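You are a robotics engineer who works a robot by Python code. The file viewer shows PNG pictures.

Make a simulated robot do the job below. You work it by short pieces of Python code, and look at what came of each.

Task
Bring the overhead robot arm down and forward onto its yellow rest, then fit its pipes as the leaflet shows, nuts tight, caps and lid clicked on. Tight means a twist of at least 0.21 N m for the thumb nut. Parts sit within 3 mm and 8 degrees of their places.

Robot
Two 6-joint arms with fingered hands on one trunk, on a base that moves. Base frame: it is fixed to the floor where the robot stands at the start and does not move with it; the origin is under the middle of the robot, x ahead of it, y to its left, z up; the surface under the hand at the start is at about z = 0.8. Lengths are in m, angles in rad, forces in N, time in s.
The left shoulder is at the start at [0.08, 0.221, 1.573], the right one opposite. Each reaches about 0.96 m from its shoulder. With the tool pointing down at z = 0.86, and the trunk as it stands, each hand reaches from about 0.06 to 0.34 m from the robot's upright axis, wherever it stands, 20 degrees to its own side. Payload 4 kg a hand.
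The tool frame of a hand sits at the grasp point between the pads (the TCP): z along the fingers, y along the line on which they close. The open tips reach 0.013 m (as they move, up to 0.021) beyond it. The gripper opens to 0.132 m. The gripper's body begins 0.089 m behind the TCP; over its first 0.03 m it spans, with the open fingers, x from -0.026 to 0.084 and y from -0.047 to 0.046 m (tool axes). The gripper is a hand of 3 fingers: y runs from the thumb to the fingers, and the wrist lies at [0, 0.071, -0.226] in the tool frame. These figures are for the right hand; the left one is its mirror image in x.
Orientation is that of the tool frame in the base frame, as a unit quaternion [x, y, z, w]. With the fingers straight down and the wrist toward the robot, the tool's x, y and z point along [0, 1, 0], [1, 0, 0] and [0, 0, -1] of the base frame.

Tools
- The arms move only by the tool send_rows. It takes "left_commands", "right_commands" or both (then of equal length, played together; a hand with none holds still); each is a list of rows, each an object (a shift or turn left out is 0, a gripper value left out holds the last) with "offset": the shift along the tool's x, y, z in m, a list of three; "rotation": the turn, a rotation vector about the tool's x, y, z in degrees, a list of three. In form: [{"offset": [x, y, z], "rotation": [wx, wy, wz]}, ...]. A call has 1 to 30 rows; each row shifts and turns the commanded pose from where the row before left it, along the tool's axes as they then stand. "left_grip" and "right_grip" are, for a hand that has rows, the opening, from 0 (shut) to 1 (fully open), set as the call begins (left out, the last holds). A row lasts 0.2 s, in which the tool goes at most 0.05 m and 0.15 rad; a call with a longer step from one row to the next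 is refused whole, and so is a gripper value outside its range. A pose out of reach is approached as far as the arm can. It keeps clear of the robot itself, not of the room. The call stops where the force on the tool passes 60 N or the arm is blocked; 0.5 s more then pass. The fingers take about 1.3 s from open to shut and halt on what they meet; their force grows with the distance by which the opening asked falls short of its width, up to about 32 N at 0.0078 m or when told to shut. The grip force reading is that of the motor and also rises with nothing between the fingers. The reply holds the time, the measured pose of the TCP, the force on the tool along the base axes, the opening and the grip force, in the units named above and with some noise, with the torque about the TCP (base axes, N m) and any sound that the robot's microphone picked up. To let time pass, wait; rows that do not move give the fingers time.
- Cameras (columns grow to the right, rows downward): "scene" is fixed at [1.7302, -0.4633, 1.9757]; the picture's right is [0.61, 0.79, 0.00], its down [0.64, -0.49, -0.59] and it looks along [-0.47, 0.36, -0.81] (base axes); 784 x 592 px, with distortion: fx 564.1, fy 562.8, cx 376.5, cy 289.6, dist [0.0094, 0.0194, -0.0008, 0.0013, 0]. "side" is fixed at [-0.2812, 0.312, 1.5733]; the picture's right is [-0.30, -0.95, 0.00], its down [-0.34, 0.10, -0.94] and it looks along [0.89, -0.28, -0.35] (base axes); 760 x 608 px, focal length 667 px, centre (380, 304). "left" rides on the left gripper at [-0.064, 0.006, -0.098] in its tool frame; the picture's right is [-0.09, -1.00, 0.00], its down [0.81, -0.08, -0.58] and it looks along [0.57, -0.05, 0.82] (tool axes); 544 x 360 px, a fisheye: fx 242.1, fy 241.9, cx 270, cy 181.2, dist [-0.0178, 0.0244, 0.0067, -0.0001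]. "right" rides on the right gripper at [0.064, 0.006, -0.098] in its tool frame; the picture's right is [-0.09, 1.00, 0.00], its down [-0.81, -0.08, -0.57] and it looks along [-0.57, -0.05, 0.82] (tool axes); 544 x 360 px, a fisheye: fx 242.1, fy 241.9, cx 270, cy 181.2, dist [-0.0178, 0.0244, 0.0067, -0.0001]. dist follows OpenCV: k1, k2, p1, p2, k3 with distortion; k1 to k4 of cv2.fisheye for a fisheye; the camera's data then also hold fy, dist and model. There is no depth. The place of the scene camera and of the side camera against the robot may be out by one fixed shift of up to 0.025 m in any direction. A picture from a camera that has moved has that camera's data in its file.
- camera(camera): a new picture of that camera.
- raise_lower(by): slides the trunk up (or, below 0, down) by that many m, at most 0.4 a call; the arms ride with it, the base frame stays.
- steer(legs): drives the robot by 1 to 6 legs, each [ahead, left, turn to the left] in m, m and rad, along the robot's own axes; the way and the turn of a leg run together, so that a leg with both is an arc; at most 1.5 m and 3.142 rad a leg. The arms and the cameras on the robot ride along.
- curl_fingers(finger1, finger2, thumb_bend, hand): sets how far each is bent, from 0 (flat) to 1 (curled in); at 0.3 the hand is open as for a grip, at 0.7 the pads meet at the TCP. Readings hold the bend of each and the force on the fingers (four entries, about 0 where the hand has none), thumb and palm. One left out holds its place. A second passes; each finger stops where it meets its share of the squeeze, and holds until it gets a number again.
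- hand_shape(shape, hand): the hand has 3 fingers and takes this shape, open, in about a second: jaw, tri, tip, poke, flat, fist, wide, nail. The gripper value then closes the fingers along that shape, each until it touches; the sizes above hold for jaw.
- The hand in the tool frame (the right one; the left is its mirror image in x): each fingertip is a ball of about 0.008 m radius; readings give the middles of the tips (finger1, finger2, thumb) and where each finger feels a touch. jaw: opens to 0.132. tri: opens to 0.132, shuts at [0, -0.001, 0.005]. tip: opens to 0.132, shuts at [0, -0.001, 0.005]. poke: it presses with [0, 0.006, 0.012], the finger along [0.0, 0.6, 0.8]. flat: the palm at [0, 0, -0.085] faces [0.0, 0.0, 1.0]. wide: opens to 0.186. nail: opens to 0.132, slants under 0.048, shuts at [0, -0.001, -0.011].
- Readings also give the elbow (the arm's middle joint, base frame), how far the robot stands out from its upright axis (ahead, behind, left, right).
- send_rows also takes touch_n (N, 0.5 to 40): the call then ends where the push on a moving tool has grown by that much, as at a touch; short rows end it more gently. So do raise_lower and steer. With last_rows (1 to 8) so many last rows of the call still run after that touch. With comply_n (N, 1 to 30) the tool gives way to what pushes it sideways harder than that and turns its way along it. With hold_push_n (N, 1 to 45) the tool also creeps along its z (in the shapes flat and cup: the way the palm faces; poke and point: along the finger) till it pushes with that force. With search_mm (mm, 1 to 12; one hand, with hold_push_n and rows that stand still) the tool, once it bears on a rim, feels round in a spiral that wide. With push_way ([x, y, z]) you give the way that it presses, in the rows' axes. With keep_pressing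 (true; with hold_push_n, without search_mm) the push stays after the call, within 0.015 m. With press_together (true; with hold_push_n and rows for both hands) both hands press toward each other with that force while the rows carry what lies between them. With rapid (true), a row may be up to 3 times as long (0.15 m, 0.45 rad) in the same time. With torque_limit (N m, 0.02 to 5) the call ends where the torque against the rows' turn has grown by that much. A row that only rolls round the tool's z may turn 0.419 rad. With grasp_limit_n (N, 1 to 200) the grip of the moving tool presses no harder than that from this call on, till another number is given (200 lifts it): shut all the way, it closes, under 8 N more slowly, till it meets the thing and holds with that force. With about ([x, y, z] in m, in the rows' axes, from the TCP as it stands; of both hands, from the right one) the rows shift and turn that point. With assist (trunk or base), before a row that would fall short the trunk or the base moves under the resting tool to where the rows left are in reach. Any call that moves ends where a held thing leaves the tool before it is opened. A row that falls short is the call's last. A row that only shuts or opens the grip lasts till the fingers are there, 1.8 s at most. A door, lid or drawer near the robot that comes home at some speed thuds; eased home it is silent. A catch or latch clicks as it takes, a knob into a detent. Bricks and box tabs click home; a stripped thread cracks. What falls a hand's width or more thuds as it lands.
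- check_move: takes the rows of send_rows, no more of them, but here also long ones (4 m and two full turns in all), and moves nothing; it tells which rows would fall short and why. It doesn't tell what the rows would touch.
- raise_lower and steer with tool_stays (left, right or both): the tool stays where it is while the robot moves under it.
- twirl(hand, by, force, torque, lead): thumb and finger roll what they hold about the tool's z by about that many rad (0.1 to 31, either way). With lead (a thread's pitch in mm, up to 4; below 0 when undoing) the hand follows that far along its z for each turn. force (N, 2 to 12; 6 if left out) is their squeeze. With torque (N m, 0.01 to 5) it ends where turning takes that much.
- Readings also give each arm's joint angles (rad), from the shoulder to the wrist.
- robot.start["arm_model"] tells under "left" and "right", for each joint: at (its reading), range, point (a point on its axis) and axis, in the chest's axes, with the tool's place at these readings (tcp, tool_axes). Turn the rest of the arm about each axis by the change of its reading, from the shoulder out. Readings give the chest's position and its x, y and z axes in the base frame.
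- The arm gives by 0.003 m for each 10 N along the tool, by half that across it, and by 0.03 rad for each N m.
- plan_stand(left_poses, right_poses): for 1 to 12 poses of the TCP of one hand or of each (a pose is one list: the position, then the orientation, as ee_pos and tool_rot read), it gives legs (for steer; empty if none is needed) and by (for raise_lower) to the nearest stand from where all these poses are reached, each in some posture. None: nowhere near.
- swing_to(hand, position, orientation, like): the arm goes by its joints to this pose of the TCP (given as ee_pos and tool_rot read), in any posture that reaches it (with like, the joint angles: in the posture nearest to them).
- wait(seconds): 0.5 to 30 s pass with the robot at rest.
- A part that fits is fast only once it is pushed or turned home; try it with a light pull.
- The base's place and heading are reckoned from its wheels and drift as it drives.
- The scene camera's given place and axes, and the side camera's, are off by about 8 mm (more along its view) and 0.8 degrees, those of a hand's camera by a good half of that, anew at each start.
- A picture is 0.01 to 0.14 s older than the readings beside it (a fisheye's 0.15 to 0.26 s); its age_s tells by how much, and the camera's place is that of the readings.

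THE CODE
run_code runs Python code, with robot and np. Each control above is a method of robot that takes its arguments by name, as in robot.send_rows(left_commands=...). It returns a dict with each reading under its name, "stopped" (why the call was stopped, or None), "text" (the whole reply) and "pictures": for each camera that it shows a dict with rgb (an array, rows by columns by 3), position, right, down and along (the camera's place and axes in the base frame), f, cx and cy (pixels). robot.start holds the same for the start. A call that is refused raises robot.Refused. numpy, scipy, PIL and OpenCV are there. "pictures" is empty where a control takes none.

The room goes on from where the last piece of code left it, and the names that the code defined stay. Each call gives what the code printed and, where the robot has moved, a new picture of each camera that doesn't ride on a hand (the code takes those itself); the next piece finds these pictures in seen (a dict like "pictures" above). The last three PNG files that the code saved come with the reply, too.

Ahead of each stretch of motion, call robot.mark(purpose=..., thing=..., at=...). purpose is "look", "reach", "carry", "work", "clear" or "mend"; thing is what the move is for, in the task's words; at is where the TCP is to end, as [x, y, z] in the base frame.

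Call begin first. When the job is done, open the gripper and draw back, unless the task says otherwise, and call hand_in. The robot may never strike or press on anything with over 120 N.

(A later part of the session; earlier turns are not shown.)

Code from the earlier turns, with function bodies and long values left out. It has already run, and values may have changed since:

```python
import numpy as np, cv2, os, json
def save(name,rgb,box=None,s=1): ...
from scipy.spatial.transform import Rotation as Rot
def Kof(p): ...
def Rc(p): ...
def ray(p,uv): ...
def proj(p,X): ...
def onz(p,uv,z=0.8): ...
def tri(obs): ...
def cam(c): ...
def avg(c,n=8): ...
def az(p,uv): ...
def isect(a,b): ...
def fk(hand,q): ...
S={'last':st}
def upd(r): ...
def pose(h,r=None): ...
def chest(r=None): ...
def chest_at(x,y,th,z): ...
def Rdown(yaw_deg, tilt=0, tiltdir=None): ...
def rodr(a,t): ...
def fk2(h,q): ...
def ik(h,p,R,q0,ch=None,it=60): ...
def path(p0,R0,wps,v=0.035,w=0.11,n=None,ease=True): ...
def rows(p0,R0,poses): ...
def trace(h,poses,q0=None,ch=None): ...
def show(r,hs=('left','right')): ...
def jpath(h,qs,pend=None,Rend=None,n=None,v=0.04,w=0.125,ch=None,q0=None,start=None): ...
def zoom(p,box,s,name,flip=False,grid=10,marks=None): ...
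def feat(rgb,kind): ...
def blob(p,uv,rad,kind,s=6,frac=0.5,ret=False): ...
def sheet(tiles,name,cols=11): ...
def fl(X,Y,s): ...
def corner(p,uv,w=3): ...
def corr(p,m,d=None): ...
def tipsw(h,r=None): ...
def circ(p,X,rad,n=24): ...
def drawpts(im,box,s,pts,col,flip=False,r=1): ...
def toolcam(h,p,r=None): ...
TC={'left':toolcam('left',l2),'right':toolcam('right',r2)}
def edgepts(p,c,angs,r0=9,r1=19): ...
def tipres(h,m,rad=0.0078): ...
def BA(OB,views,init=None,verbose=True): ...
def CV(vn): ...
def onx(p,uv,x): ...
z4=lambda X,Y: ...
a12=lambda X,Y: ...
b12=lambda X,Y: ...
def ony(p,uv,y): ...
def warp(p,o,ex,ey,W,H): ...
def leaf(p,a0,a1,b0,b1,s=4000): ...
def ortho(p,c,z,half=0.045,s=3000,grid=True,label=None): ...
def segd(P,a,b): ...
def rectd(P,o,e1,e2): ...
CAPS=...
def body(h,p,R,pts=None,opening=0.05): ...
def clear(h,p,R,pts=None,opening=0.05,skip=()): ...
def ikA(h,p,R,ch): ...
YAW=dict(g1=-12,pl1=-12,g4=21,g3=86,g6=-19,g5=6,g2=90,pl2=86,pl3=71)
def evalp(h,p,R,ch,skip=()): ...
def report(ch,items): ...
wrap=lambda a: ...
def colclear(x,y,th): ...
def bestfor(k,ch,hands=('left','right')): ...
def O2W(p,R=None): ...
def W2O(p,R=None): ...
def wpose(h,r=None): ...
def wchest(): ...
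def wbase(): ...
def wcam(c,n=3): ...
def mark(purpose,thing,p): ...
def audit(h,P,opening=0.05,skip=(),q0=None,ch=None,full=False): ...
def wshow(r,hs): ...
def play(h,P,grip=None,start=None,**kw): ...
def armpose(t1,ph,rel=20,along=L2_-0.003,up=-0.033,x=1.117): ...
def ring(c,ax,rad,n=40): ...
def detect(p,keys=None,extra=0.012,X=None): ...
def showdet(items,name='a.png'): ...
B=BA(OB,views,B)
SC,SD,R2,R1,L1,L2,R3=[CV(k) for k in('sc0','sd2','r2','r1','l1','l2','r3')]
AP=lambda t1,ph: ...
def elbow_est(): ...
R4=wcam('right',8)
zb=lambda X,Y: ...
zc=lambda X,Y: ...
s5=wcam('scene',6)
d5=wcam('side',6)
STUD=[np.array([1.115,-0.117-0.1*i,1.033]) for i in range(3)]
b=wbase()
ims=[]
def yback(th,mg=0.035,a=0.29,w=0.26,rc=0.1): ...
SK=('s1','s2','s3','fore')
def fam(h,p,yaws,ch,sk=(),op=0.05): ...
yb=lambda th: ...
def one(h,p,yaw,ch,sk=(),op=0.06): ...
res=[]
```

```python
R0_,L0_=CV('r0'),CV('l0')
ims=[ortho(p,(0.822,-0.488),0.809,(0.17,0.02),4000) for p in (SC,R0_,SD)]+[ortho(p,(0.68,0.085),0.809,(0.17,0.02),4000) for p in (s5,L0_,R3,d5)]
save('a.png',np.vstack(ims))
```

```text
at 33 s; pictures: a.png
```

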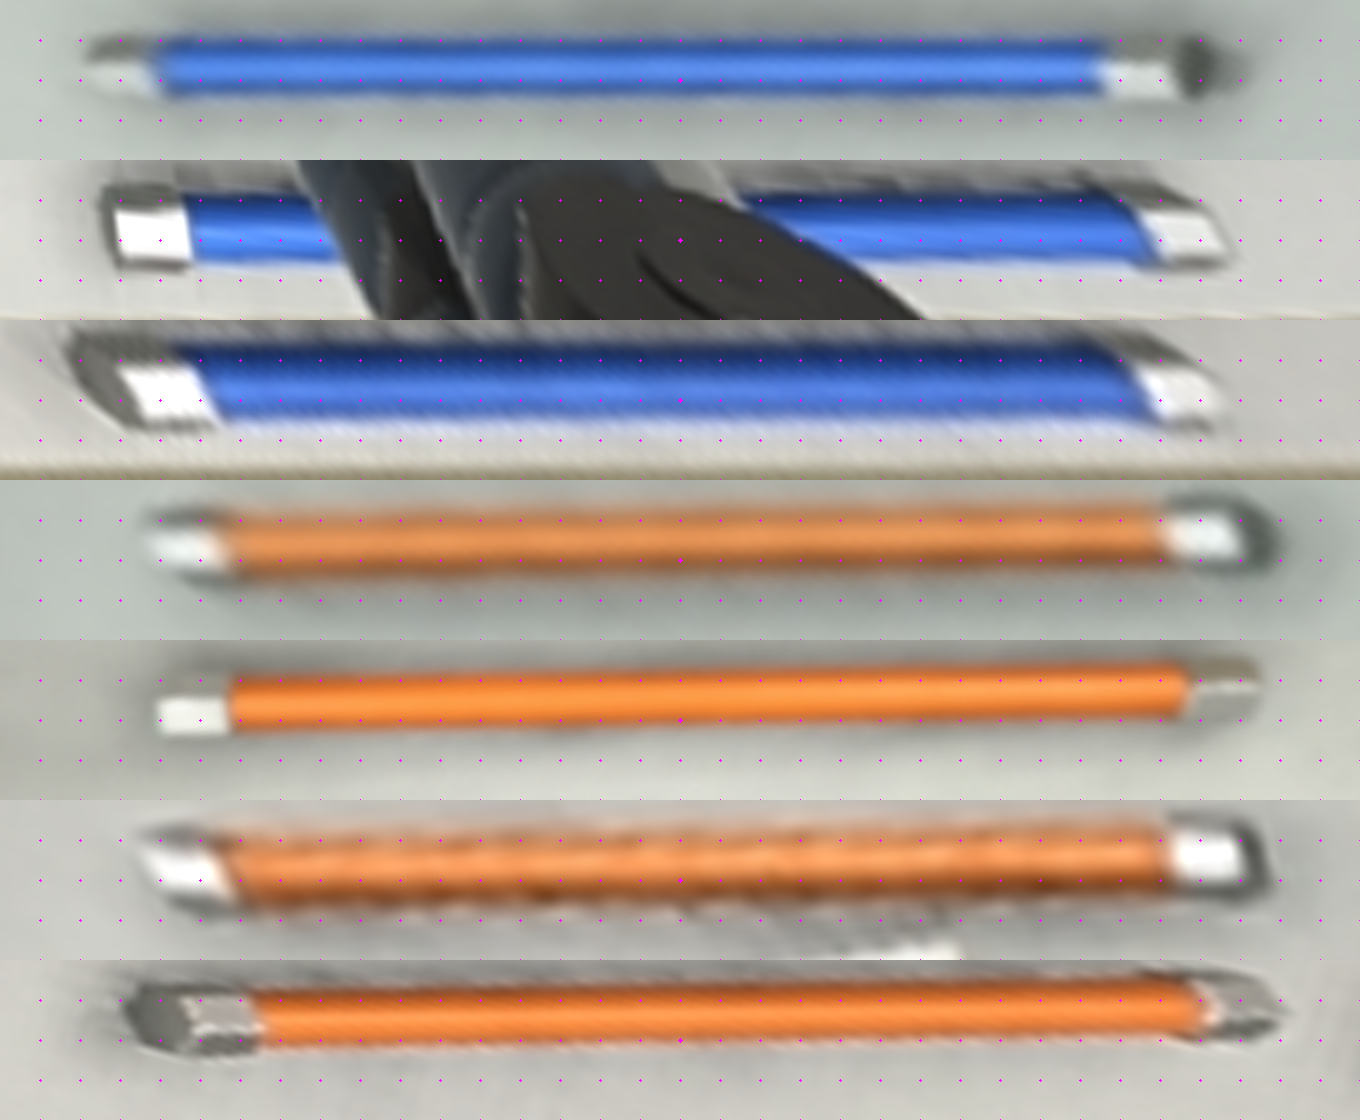

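```python
def rb(p,R=None):
    b=wbase();Rz=Rot.from_euler('z',b[2]).as_matrix();q=Rz@np.array(p,float)+[b[0],b[1],0]
    return q if R is None else (q,Rz@R)
def wj(h,qs,pend=None,Rend=None,start=None,q0=None,**k): return jpath(h,qs,pend,Rend,ch=wchest(),start=start or wpose(h),q0=q0,**k)
def qfor(h,p,R,near=None,ch=None):
    near=np.array(S['last'][h+'_joint angles'] if near is None else near);sol=[s for s in ikA(h,np.array(p),R,ch or wchest()) if s[0][5]<0]
    q=min(sol,key=lambda s:np.abs(s[0]-near).sum())[0];return ik(h,p,R,q,ch or wchest())[0]
pr,Rr=wpose('right');pl,Rl=wpose('left')
back=(pr+np.array([0,-0.075,0.045]),Rdown(180,62,90))
trv=rb([0.40,-0.29,1.17],Rdown(90,20,0))
PR=[(pr,Rr)]*2+path(pr,Rr,[back,(np.array([1.15,-0.57,1.06]),Rdown(180,40,90)),trv],v=0.035)
preB=(np.array([0.7665,-0.485,0.885]),Rdown(-90))
PL=path(pl,Rl,[(np.array([0.735,-0.485,1.02]),Rdown(-55,8,90)),preB],n=len(PR))
audit('right',PR,0.09,('wr','fore'));audit('left',PL+[(np.array([0.7665,-0.485,0.815]),Rdown(-90))],0.04)
print(max(np.linalg.norm(x['rotation']) for x in rows(pl,Rl,PL)))
print(robot.check_move(left_commands=rows(pl,Rl,PL),right_commands=rows(pr,Rr,PR))['text'])
```

```text
right rows 14 ikerr 0.0001 jointmargin 0.09 max dq 0.23 clear (0.053, 'cam-table', 0) qend [ 0.   -0.23  0.    2.48 -0.72 -1.82 -1.79]
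left rows 15 ikerr 0.0 jointmargin 0.18 max dq 0.32 clear (0.076, 'hand-table', 14) qend [-0.25  0.15  0.    1.03 -0.33 -0.52 -2.66]
7.3402570646334295
every row is in reach
left fingertips at the last pose, as now bent (base frame): [[0.752, -0.554, 0.88], [0.776, -0.553, 0.88], [0.762, -0.405, 0.881]]
right fingertips at the last pose, as now bent (base frame): [[1.144, -0.62, 1.159], [1.145, -0.598, 1.168], [1.212, -0.609, 1.165]]
at 33 s; pictures: scene, side
```

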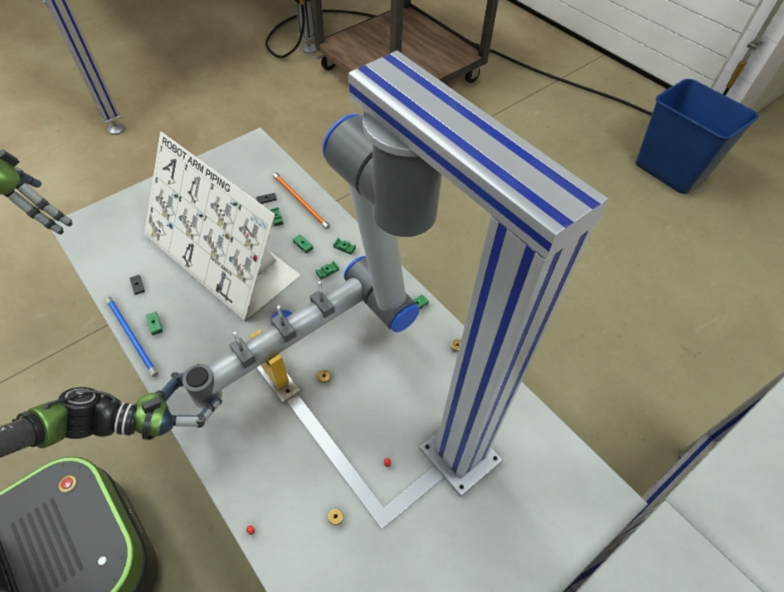

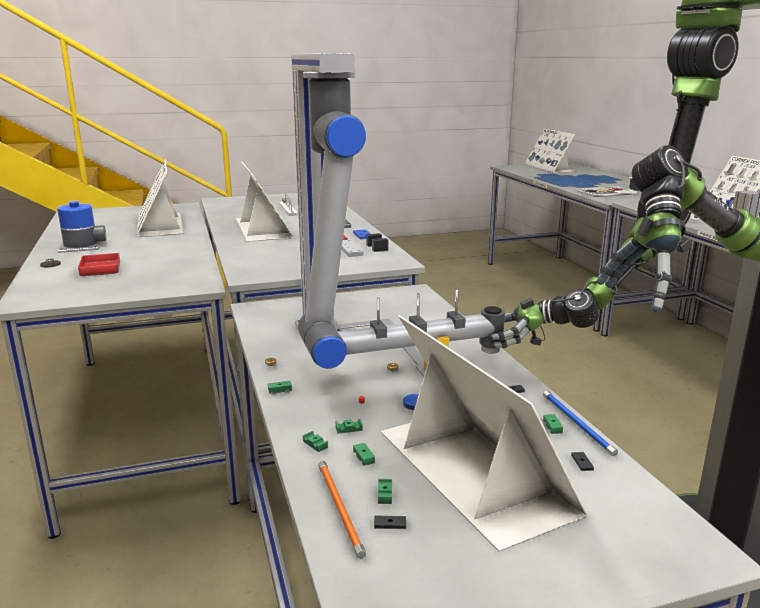

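```python
def play2(PL,PR,lg=None,rg=None,**kw):
    n=max(len(PL),len(PR));PL=list(PL)+[PL[-1]]*(n-len(PL));PR=list(PR)+[PR[-1]]*(n-len(PR))
    a=dict(left_commands=rows(*wpose('left'),PL),right_commands=rows(*wpose('right'),PR))
    if lg is not None:a['left_grip']=float(lg)
    if rg is not None:a['right_grip']=float(rg)
    r=upd(robot.send_rows(**a,**kw));wshow(r,['left','right']);return r
trv=rb([0.45,-0.28,1.15],Rdown(90,20,0))
PR=[(pr,Rr)]*3+path(pr,Rr,[back,(np.array([1.145,-0.545,1.05]),Rdown(180,40,90)),trv],v=0.035)
PL=path(pl,Rl,[(np.array([0.735,-0.485,1.02]),Rdown(-55,8,90)),preB],n=len(PR))
mark('clear','overhead robot arm',trv[0])
r=play2(PL+[PL[-1]]*2,PR,lg=0.3,rg=0.7)
cl=wcam('left');cr=wcam('right')
save('l.png',cl['rgb'][::-1,::-1],None,2);save('r.png',cr['rgb'][::-1,::-1],None,2)
save('a.png',ortho(cl,(0.8165,-0.465),0.8095,(0.17,0.07),4000))
print(r['left_fingertips'],elbow_est())
```

```text
t 37.7 stopped: None base [ 0.8908 -1.0195  1.5696] chest z 1.5731
left p [ 0.7664 -0.4843  0.8855] z [ 0.002 -0.    -1.   ] yaw -90.0 F [-0.1, 0.6, 0.7] M [-0.01, 0.01, -0.04] w 0.0379 g 0.1 ff [0.0, 0.0, 0.1, 0.0, 0.1, 0.0] q [-0.25, 0.052, 0.0, 1.368, -0.237, -0.749, -2.77]
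right p [ 1.1697 -0.5707  1.1481] z [-0.002  0.341 -0.94 ] yaw -179.9 F [0.1, 0.4, 0.5] M [0.01, -0.01, 0.01] w 0.0917 g 0.0 ff [0.0, 0.0, 0.0, 0.1, 0.1, 0.0] q [-0.037, -0.143, 0.0, 2.325, -0.73, -1.789, -1.719]
   left_mean force : [0.15, 0.3, 0.06]
   right_mean force : [0.03, -0.2, -0.05]
[[-0.0115, 0.027, 0.0052], [0.0118, 0.0271, 0.0055], [-0.0003, -0.028, 0.0045]] (array([1.0773, 0.0127, 0.9284]), np.float64(8.342576102286712), np.float64(0.4788534579976472))
at 38 s; pictures: scene, side, l.png, r.png, a.png
```

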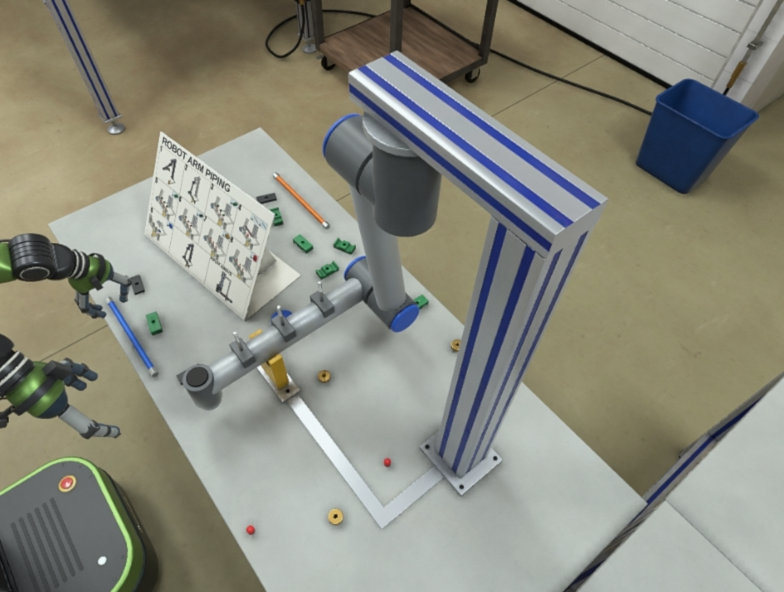

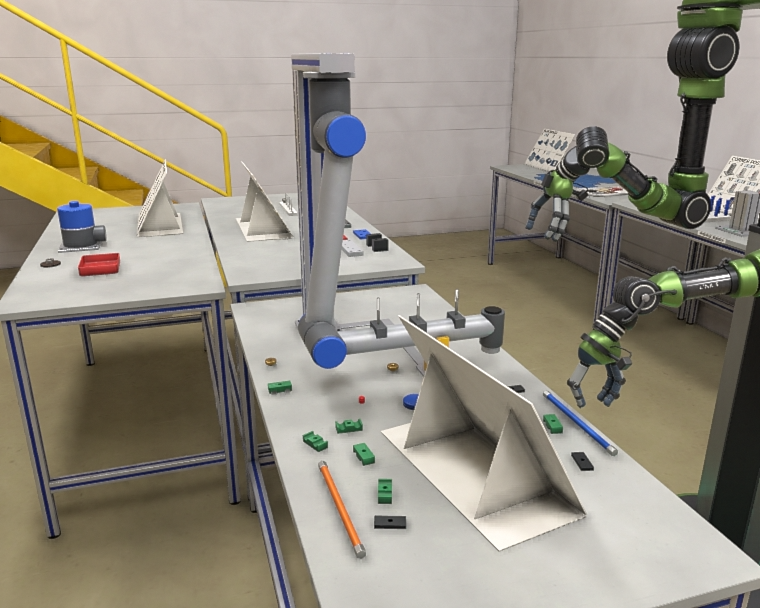

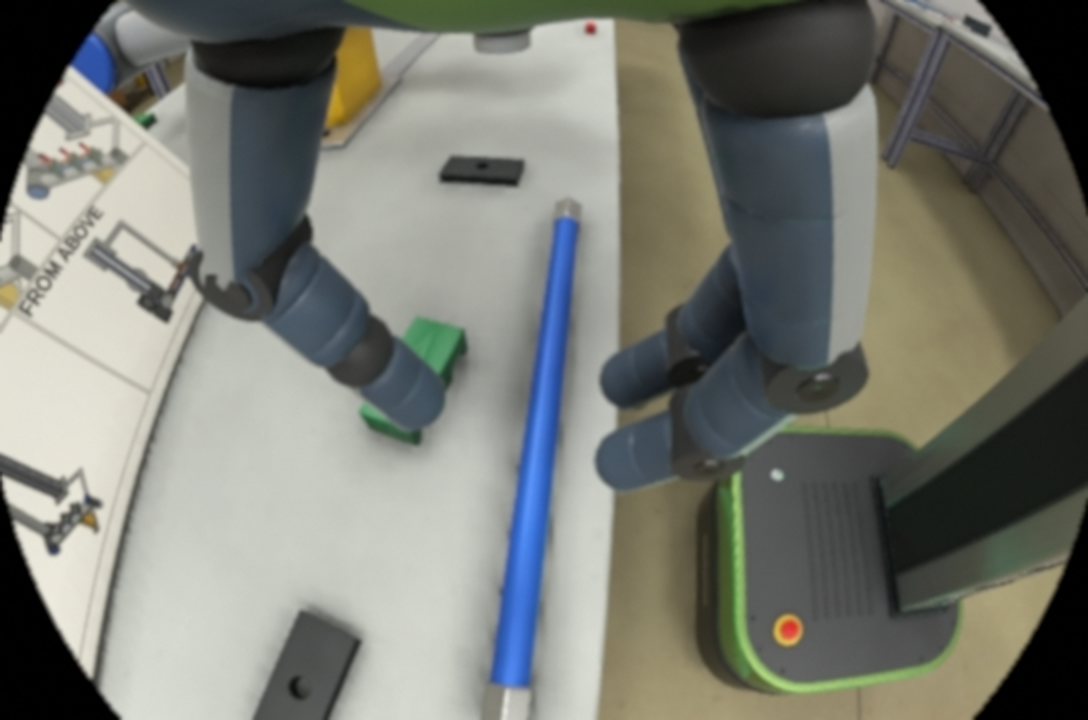

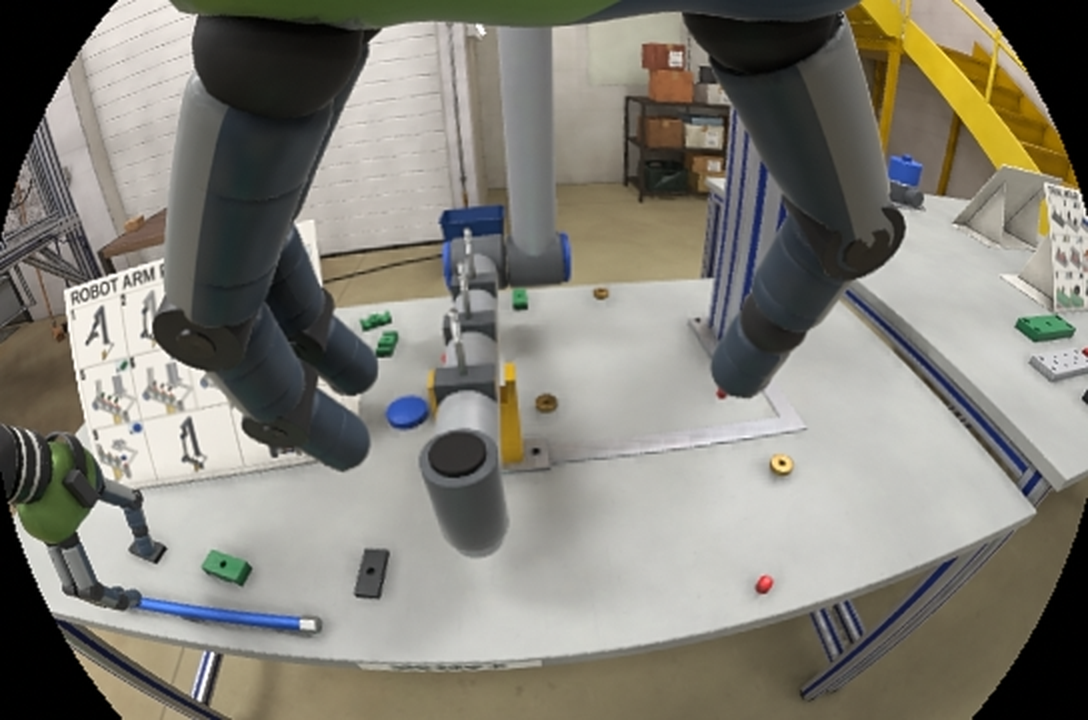

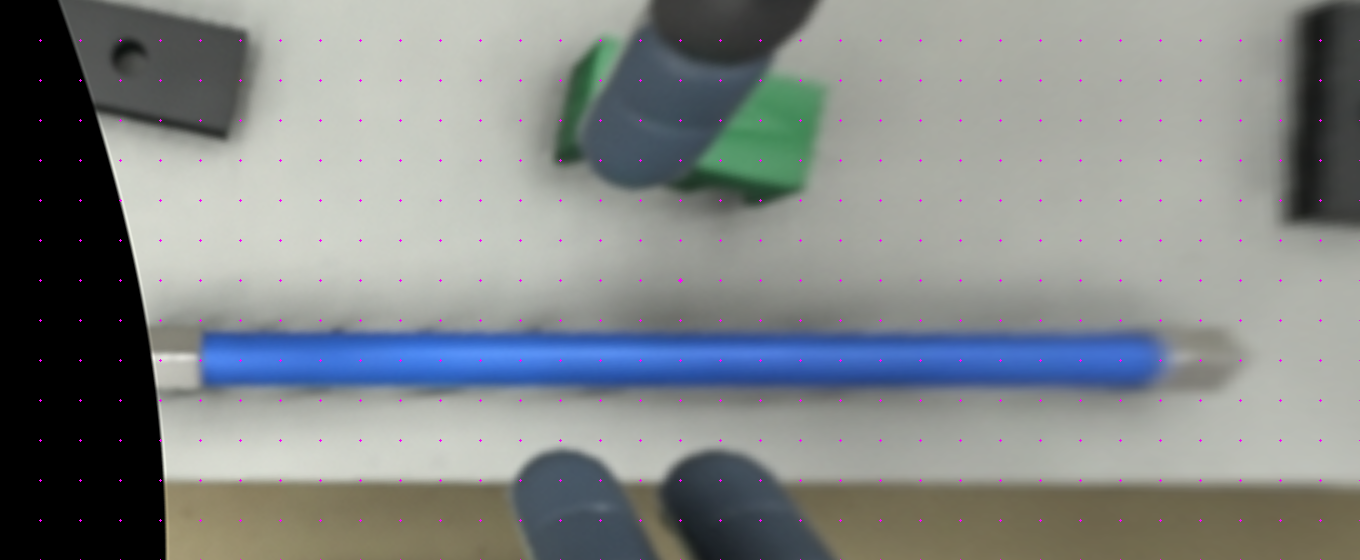

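```python
tg=np.array([0.7665,-0.4847,0.815]);mark('reach','blue pipe',tg)
pl,Rl=wpose('left')
r=play('left',path(pl,Rl,[(tg+[0,0,0.009],Rdown(-90))],v=0.03))
pl,Rl=wpose('left')
r=play('left',path(pl,Rl,[(np.r_[pl[:2],0.809],Rl)],v=0.002,ease=False),touch_n=2)
```

```text
t 39.0 stopped: None base [ 0.8908 -1.0195  1.5696] chest z 1.5731
left p [ 0.7661 -0.485   0.8231] z [ 0.002  0.004 -1.   ] yaw -90.0 F [0.6, -0.2, 0.2] M [-0.01, 0.02, -0.01] w 0.0379 g 0.1 ff [0.0, 0.1, 0.0, 0.0, 0.0, 0.0] q [-0.251, 0.12, 0.0, 1.093, -0.312, -0.548, -2.676]
t 40.8 stopped: stopped in row 7 (left hand): the force on the tool changed by as much as was asked; the commanded pose now lies on the row's line, as far along as the tool got base [ 0.8907 -1.0195  1.5696] chest z 1.573
left p [ 0.7635 -0.4839  0.8144] z [ 0.002  0.002 -1.   ] yaw -90.0 F [-0.5, -0.5, -0.3] M [0.02, 0.0, 0.01] w 0.0392 g 0.0 ff [0.0, 0.0, 0.0, 0.0, 0.0, 0.1] q [-0.248, 0.136, 0.0, 1.045, -0.326, -0.517, -2.66]
   stopped in row 7 (left hand) : the force on the tool changed by as much as was asked; the commanded pose now lies on the row's line, as far along as the tool got
at 41 s; pictures: scene, side
```

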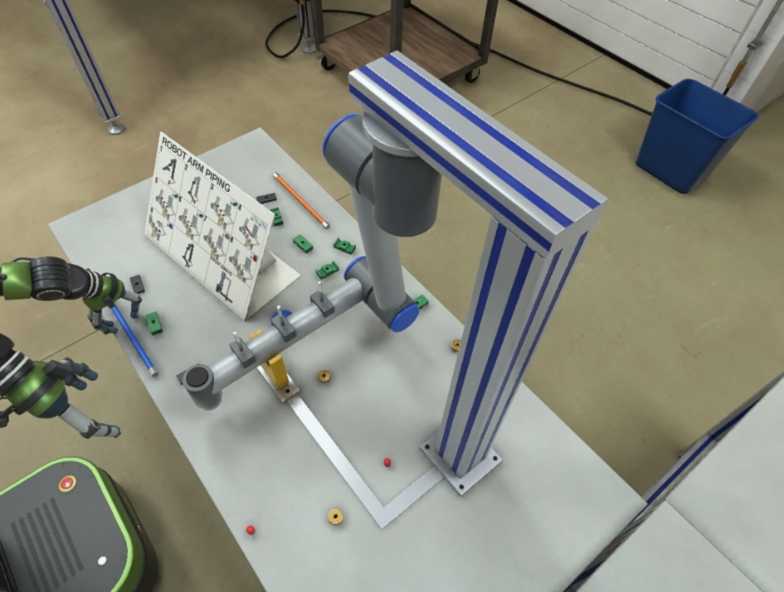

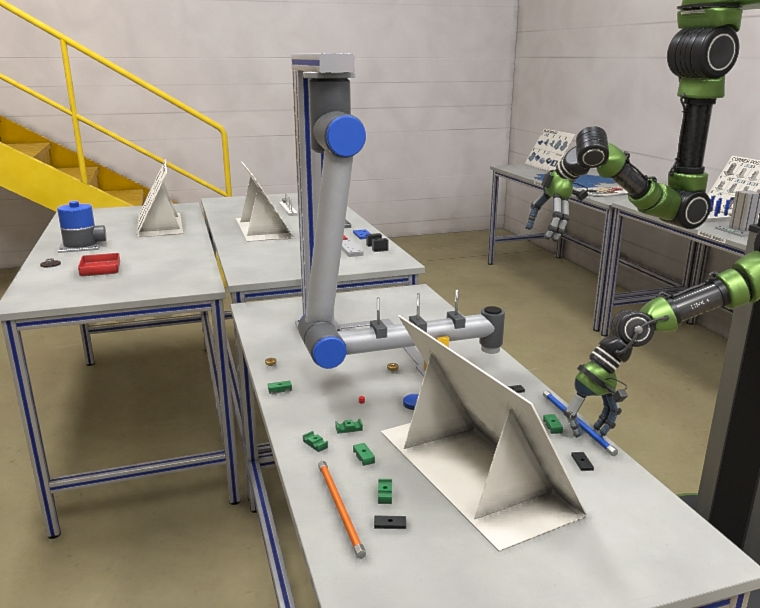

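```python
r=play('left',[wpose('left')],grip=0.0,grasp_limit_n=20);print(r['left_fingertips'])
cl0=wcam('left');pl0=wpose('left')
save('a.png',ortho(cl0,(0.8165,-0.485),0.809,(0.17,0.03),4000))
mark('carry','blue pipe',[1.0985,-0.165,0.985])
pl,Rl=wpose('left')
r=play('left',path(pl,Rl,[(pl+[0,0,0.04],Rl)],v=0.015));print(r['left_fingertips'])
cl=wcam('left');save('l.png',np.vstack([cl0['rgb'][::-1,::-1],cl['rgb'][::-1,::-1]]),None,1.7)
```

```text
t 42.8 stopped: None base [ 0.8907 -1.0195  1.5696] chest z 1.5731
left p [ 0.7654 -0.4841  0.815 ] z [ 0.002  0.002 -1.   ] yaw -90.0 F [0.0, 0.2, 0.2] M [-0.02, 0.02, 0.0] w 0.0083 g 20.3 ff [9.8, 9.8, 0.1, 0.1, 19.7, 0.1] q [-0.25, 0.134, 0.0, 1.045, -0.328, -0.517, -2.658]
   left_mean force : [-0.1, 0.3, 0.53]
   left_touch : [[-0.0122, 0.0076, 0.0063], [0.0119, 0.0092, 0.0066], [0.0001, -0.0041, 0.005]]
   right_mean force : [0.01, 0.04, 0.1]
[[-0.0127, 0.0141, 0.004], [0.0126, 0.0138, 0.0046], [0.0, -0.0115, 0.0024]]
t 44.3 stopped: None base [ 0.8908 -1.0195  1.5696] chest z 1.5731
left p [ 0.7674 -0.4849  0.8563] z [ 0.002  0.002 -1.   ] yaw -90.0 F [0.1, 0.4, -0.9] M [0.02, 0.04, 0.01] w 0.0082 g 19.9 ff [9.8, 9.2, 0.1, 0.0, 19.0, 0.1] q [-0.253, 0.08, 0.0, 1.243, -0.269, -0.654, -2.728]
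   left_touch : [[-0.0113, 0.0083, 0.0071], [0.0119, 0.0087, 0.006], [-0.0002, -0.0058, 0.0053]]
[[-0.0127, 0.0141, 0.004], [0.0126, 0.0138, 0.0046], [0.0, -0.0115, 0.0024]]
at 44 s; pictures: scene, side, a.png, l.png
```

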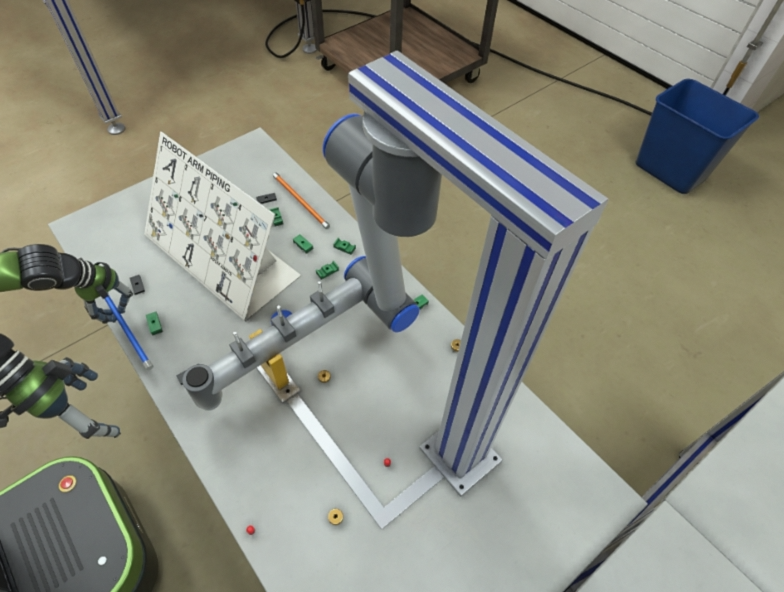

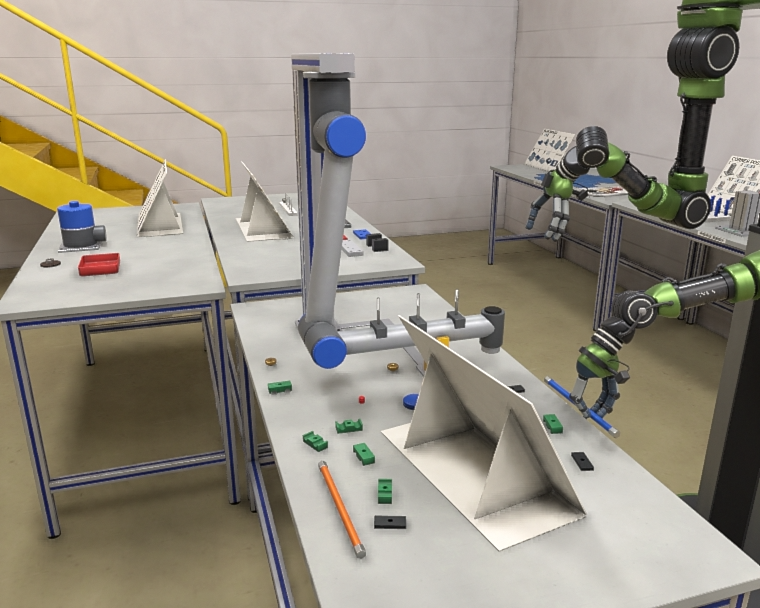

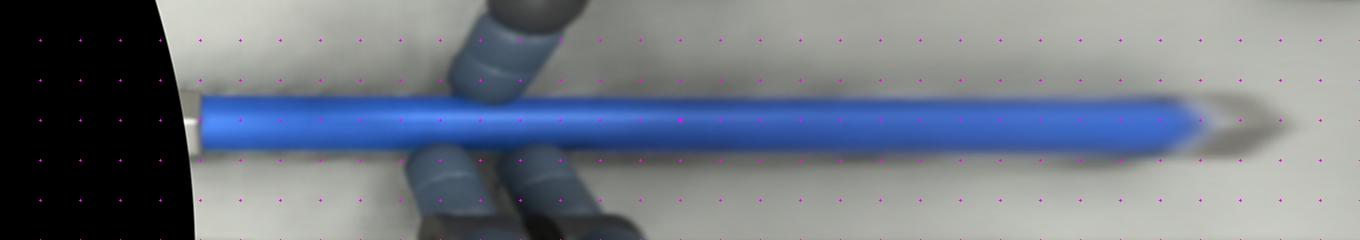

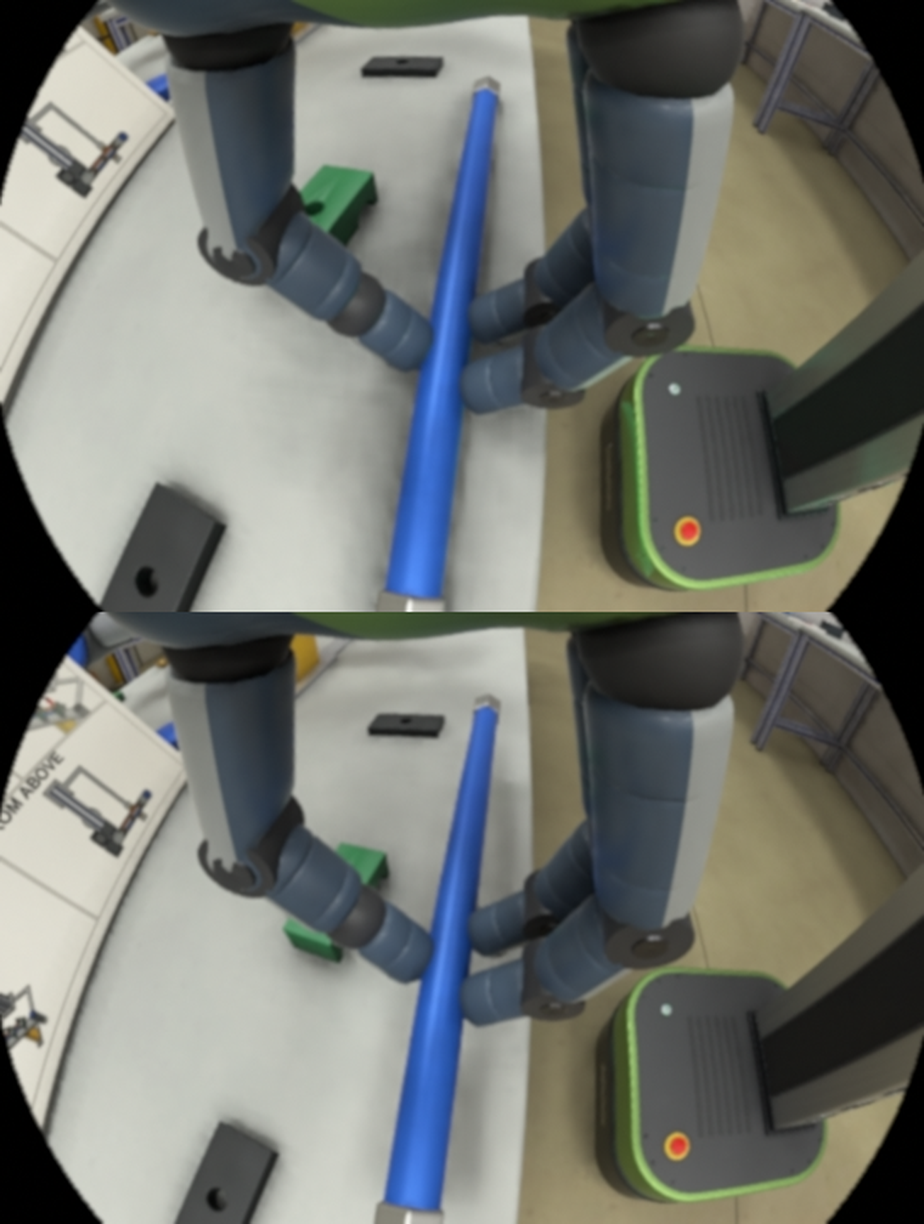

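```python
def tcp_from_cam(h,c):
    raw=c['raw'];Rw=Rot.from_matrix(Rc(raw)).as_matrix();R=Rw@Rc(TC[h]).T;return O2W(raw['position']-R@TC[h]['position'],R)
print(tcp_from_cam('left',cl0)[0],pl0[0],tcp_from_cam('left',cl)[0],wpose('left')[0])
res=[]
for th in (-30,-45,-60,-75,-90):
    y=yb(th)
    for x in np.arange(0.9,1.41,0.025):
        for z in (1.42,1.48,1.52,1.55,1.58):
            ch=chest_at(x,y,np.radians(th),z);d={}
            d['g3']=one('right',[*B['X']['g3'][:2],0.815],86,ch)
            if d['g3'][2]<=0: continue
            for i in (2,0,1): d['s%d'%(i+1)]=min(one('right',[1.115,STUD[i][1],zz],180,ch,SK) for zz in(0.975,1.05))
            for k,ys in dict(g4=(-159,),g6=(161,),g5=(-174,)).items(): d[k]=max(one('right',[*B['X'][k][:2],0.815],yy,ch) for yy in ys)
            d['or']=max(one('right',[xx,0.09,0.815],yy,ch,op=0.02) for yy in(90,) for xx in(0.736,))
            res.append((sorted(v[0] for v in d.values())[0],th,round(x,3),round(y,3),z,d))
res.sort(key=lambda a:-a[0])
for a in res[:6]: print(str(a).replace('np.float64',''))
```

```text
[ 0.7665 -0.4847  0.8148] [ 0.7654 -0.4841  0.815 ] [ 0.7663 -0.485   0.8548] [ 0.7674 -0.4849  0.8563]
(0.03, -30, (1.025), (0.508), 1.58, {'g3': (0.06, 86, (2.9)), 's3': (0.39, 180, (1.5)), 's1': (0.29, 180, (1.9)), 's2': (0.34, 180, (1.8)), 'g4': (0.23, -159, (0.6)), 'g6': (0.1, 161, (0.3)), 'g5': (0.15, -174, (0.7)), 'or': (0.03, 90, (-0.3))})
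(0.02, -30, (1.05), (0.508), 1.58, {'g3': (0.29, 86, (2.7)), 's3': (0.39, 180, (1.5)), 's1': (0.25, 180, (1.8)), 's2': (0.31, 180, (1.8)), 'g4': (0.16, -159, (0.5)), 'g6': (0.14, 161, (0.4)), 'g5': (0.09, -174, (0.7)), 'or': (0.02, 90, (-0.2))})
(-1, -30, (1.025), (0.508), 1.48, {'g3': (0.01, 86, (3.0)), 's3': (0.26, 180, (1.9)), 's1': (0.08, 180, (2.1)), 's2': (0.14, 180, (2.0)), 'g4': (-1, -159, 0), 'g6': (-1, 161, 0), 'g5': (0.03, -174, (0.9)), 'or': (-1, 90, 0)})
(-1, -30, (1.025), (0.508), 1.52, {'g3': (0.02, 86, (3.0)), 's3': (0.34, 180, (1.8)), 's1': (0.16, 180, (2.0)), 's2': (0.21, 180, (1.9)), 'g4': (0.08, -159, (0.6)), 'g6': (-1, 161, 0), 'g5': (0.14, -174, (0.8)), 'or': (-1, 90, 0)})
(-1, -30, (1.025), (0.508), 1.55, {'g3': (0.04, 86, (3.0)), 's3': (0.39, 180, (1.6)), 's1': (0.23, 180, (1.9)), 's2': (0.28, 180, (1.9)), 'g4': (0.16, -159, (0.6)), 'g6': (-1, 161, 0), 'g5': (0.15, -174, (0.8)), 'or': (-1, 90, 0)})
(-1, -30, (1.05), (0.508), 1.42, {'g3': (0.13, 86, (2.9)), 's3': (0.12, 180, (1.9)), 's1': (-1, 180, 0), 's2': (-1, 180, 0), 'g4': (-1, -159, 0), 'g6': (-1, 161, 0), 'g5': (-1, -174, 0), 'or': (-1, 90, 0)})
at 44 s; pictures: none, as the robot has not moved
```

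```python
def wpose(h,r=None):
    p=cam(h);return tcp_from_cam(h,{'raw':p})
pl,Rl=wpose('left');tl=rb([0.45,0.22,1.15],Rdown(-90,15,0))
PL=path(pl,Rl,[(np.array([0.735,-0.52,0.98]),Rdown(-60,3,90)),tl]);audit('left',PL,0.01)
mark('carry','blue pipe',[1.30,0.47,1.15])
r=play('left',PL)
def simlegs(b,legs):
    b=np.array(b,float);out=[]
    for a,l,t in legs:
        for i in range(200):
            th=b[2]+t/400;b+=np.array([np.cos(th)*a-np.sin(th)*l,np.sin(th)*a+np.cos(th)*l,t])/200;out.append(b.copy())
    return np.array(out)
def legto(b,g):
    t=wrap(np.degrees(g[2]-b[2]))*np.pi/180;d=np.array(g[:2])-b[:2];th=b[2]+t/2;k=1 if abs(t)<1e-6 else (t/2)/np.sin(t/2)
    return [float(k*(np.cos(th)*d[0]+np.sin(th)*d[1])),float(k*(-np.sin(th)*d[0]+np.cos(th)*d[1])),float(t)]
def route(goals):
    b=wbase();L=[]
    for g in goals: L.append(legto(b,g));b=np.array(g,float)
    return L
def baseclear(T):
    m=9
    for x,y,th in T[::4]:
        c,s=np.cos(th),np.sin(th)
        for a,l in ((0.147,0.14),(0.147,-0.14),(-0.18,0.14),(-0.18,-0.14),(0.147,0),(0,0.14),(0,-0.14),(0.07,0.14),(0.07,-0.14),(0.147,0.07),(0.147,-0.07)):
            P=np.array([[x+c*a-s*l,y+s*a+c*l,0]])
            d=min(segd(P,(0.35,-0.49,0),(0.35,0.148,0))[0],segd(P,(0.35,0.148,0),(1.8,0.148,0))[0],segd(P,(1.79,-0.49,0),(1.79,0.148,0))[0])-0.02-0.11
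            m=min(m,d)
    return m
legs=route([(0.42,-1.02,np.pi/2),(-0.08,-0.52,0),(-0.08,0.34,0),(0.14,0.56,0),(0.8,0.52,np.radians(-30))])
T=simlegs(wbase(),legs);print(np.round(legs,3),T[-1],baseclear(T))
```

```text
left rows 16 ikerr 0.0001 jointmargin 0.02 max dq 0.14 clear (0.13, 'hand-table', 0) qend [-0.23 -0.05  0.    2.25 -0.82 -1.98 -1.67]
t 48.0 stopped: None base [ 0.8908 -1.0195  1.5696] chest z 1.5731
left p [ 0.6707 -0.5679  1.1497] z [-0.     0.259 -0.966] yaw -0.1 F [0.0, 0.2, -0.8] M [-0.03, -0.02, -0.03] w 0.0087 g 20.0 ff [9.6, 9.5, 0.0, 0.1, 19.2, 0.0] q [-0.234, -0.054, 0.0, 2.262, -0.826, -1.988, -1.674]
   left_touch : [[-0.0128, 0.0084, 0.0061], [0.0123, 0.0075, 0.0051], [-0.0003, -0.0048, 0.0044]]
[[-0.001  0.471  0.001]
 [-0.     0.785 -1.571]
 [ 0.     0.86   0.   ]
 [ 0.22   0.22   0.   ]
 [ 0.655  0.134 -0.524]] [ 0.8     0.52   -0.5236] 0.05085444051428288
at 48 s; pictures: scene, side
```

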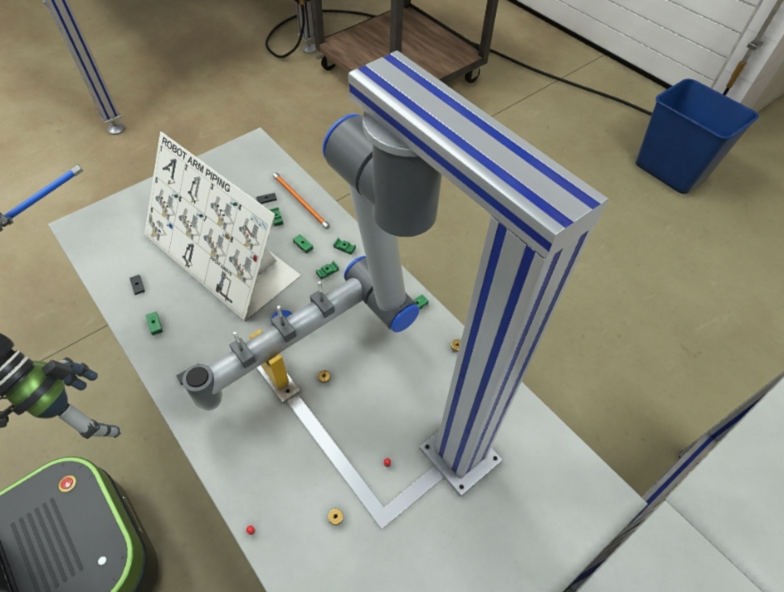

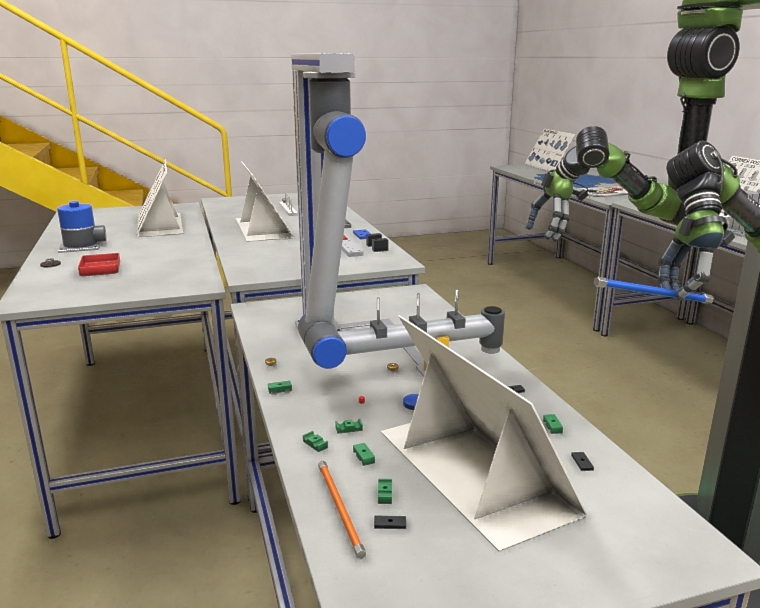

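```python
cl=wcam('left');T_=[]
for n,p in (('L2',L2),('R3',R3),('R4',R4),('R2',R2),('cl',cl),('cr',cr),('L0',L0_)):
    uv=proj(p,SD['position']);print(n,uv,(SD['position']-p['position'])@p['along'])
    if 0<uv[0]<544 and 0<uv[1]<360: T_.append(zoom(p,(uv[0]-50,uv[1]-50,uv[0]+50,uv[1]+50),5,None,flip=True,grid=0,marks=ring(SD['position'],[0.6,-0.8,0],0.06,12)[:0] if 0 else circ(p,SD['position'],0.08,12)))
sheet(T_,'a.png',3)
```

```text
L2 [467.5668 368.5223] 0.6281561799215672
R3 [605.711 259.592] 0.38222964109411156
R4 [524.0403 240.2473] 0.8596313116892954
R2 [541.6252 242.3339] 0.7526608308773451
cl [461.3405 391.1361] 0.5951617731603327
cr [565.5228 318.8881] 0.534180963247458
L0 [755.081  488.2479] -0.1892112091340041
at 48 s; pictures: a.png
```

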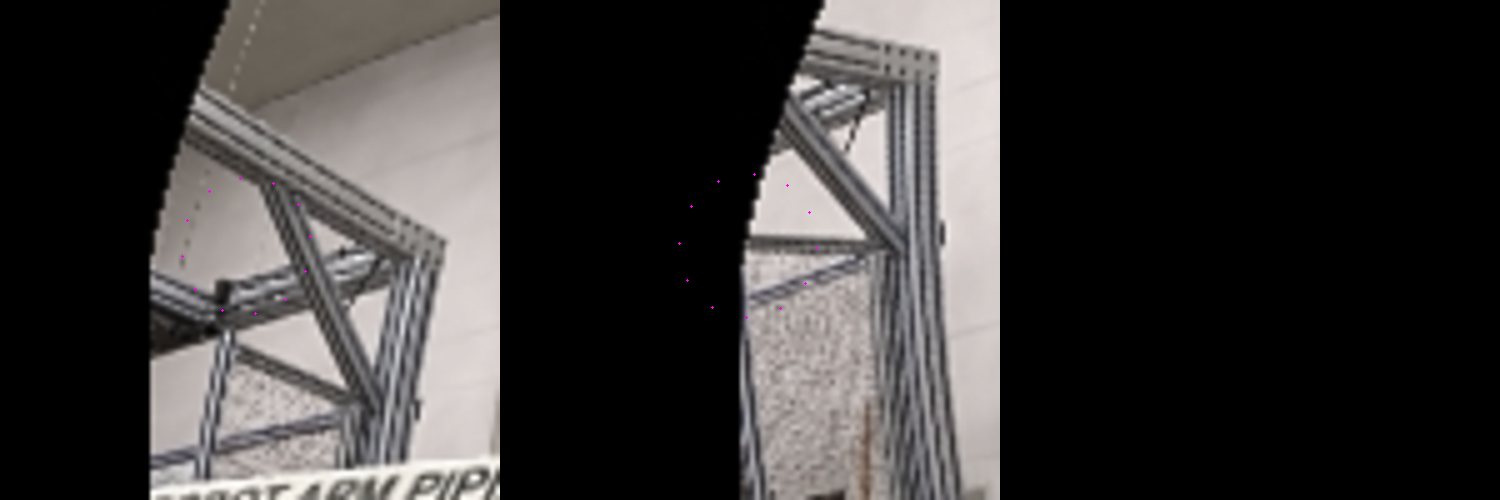

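```python
legs=route([(0.42,-1.02,np.pi/2),(-0.08,-0.52,0),(-0.08,0.34,0),(0.14,0.56,0),(0.8,0.525,np.radians(-30))])
mark('carry','blue pipe',[1.30,0.48,1.15])
r=upd(robot.steer(legs=legs));wshow(r,['left','right'])
cr=wcam('right');cl=wcam('left')
save('l.png',cl['rgb'][::-1,::-1],None,1.5);save('r.png',cr['rgb'][::-1,::-1],None,2)
for k,b,uv,_ in detect(cr,extra=0.03): print(k,(b-uv).round(1))
```

```text
t 63.7 stopped: stopped in leg 5: the held thing left the tool; the commanded pose is now the measured one base [ 0.2746  0.5841 -0.1144] chest z 1.5728
left p [0.7418 0.748  1.1524] z [ 0.262 -0.026 -0.965] yaw -96.7 F [-0.2, 0.4, 0.7] M [0.0, 0.0, 0.0] w 0.0001 g 19.8 ff [0.0, 0.1, 0.0, 0.0, 0.0, 0.0] q [-0.234, -0.047, 0.0, 2.253, -0.826, -1.986, -1.676]
right p [0.6828 0.2555 1.1513] z [ 0.346 -0.038 -0.937] yaw 83.5 F [0.2, 0.4, 0.0] M [-0.02, -0.03, 0.01] w 0.0917 g 0.1 ff [0.0, 0.0, 0.0, 0.0, 0.1, 0.0] q [-0.037, -0.133, 0.0, 2.318, -0.73, -1.789, -1.719]
   heard : thud, thud
   stopped in leg 5 : the held thing left the tool; the commanded pose is now the measured one
cap2 [-2.5  0.5]
g2 [-3.5  0.7]
g3 [-4.3  0.9]
g4 [-4.7  1. ]
g5 [-4.5  1.7]
g6 [-4.6  1.6]
lid [-2.9  0.7]
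nut3 [-3.4  0.5]
pl3 [-4.2  2.5]
at 64 s; pictures: scene, side, l.png, r.png
```

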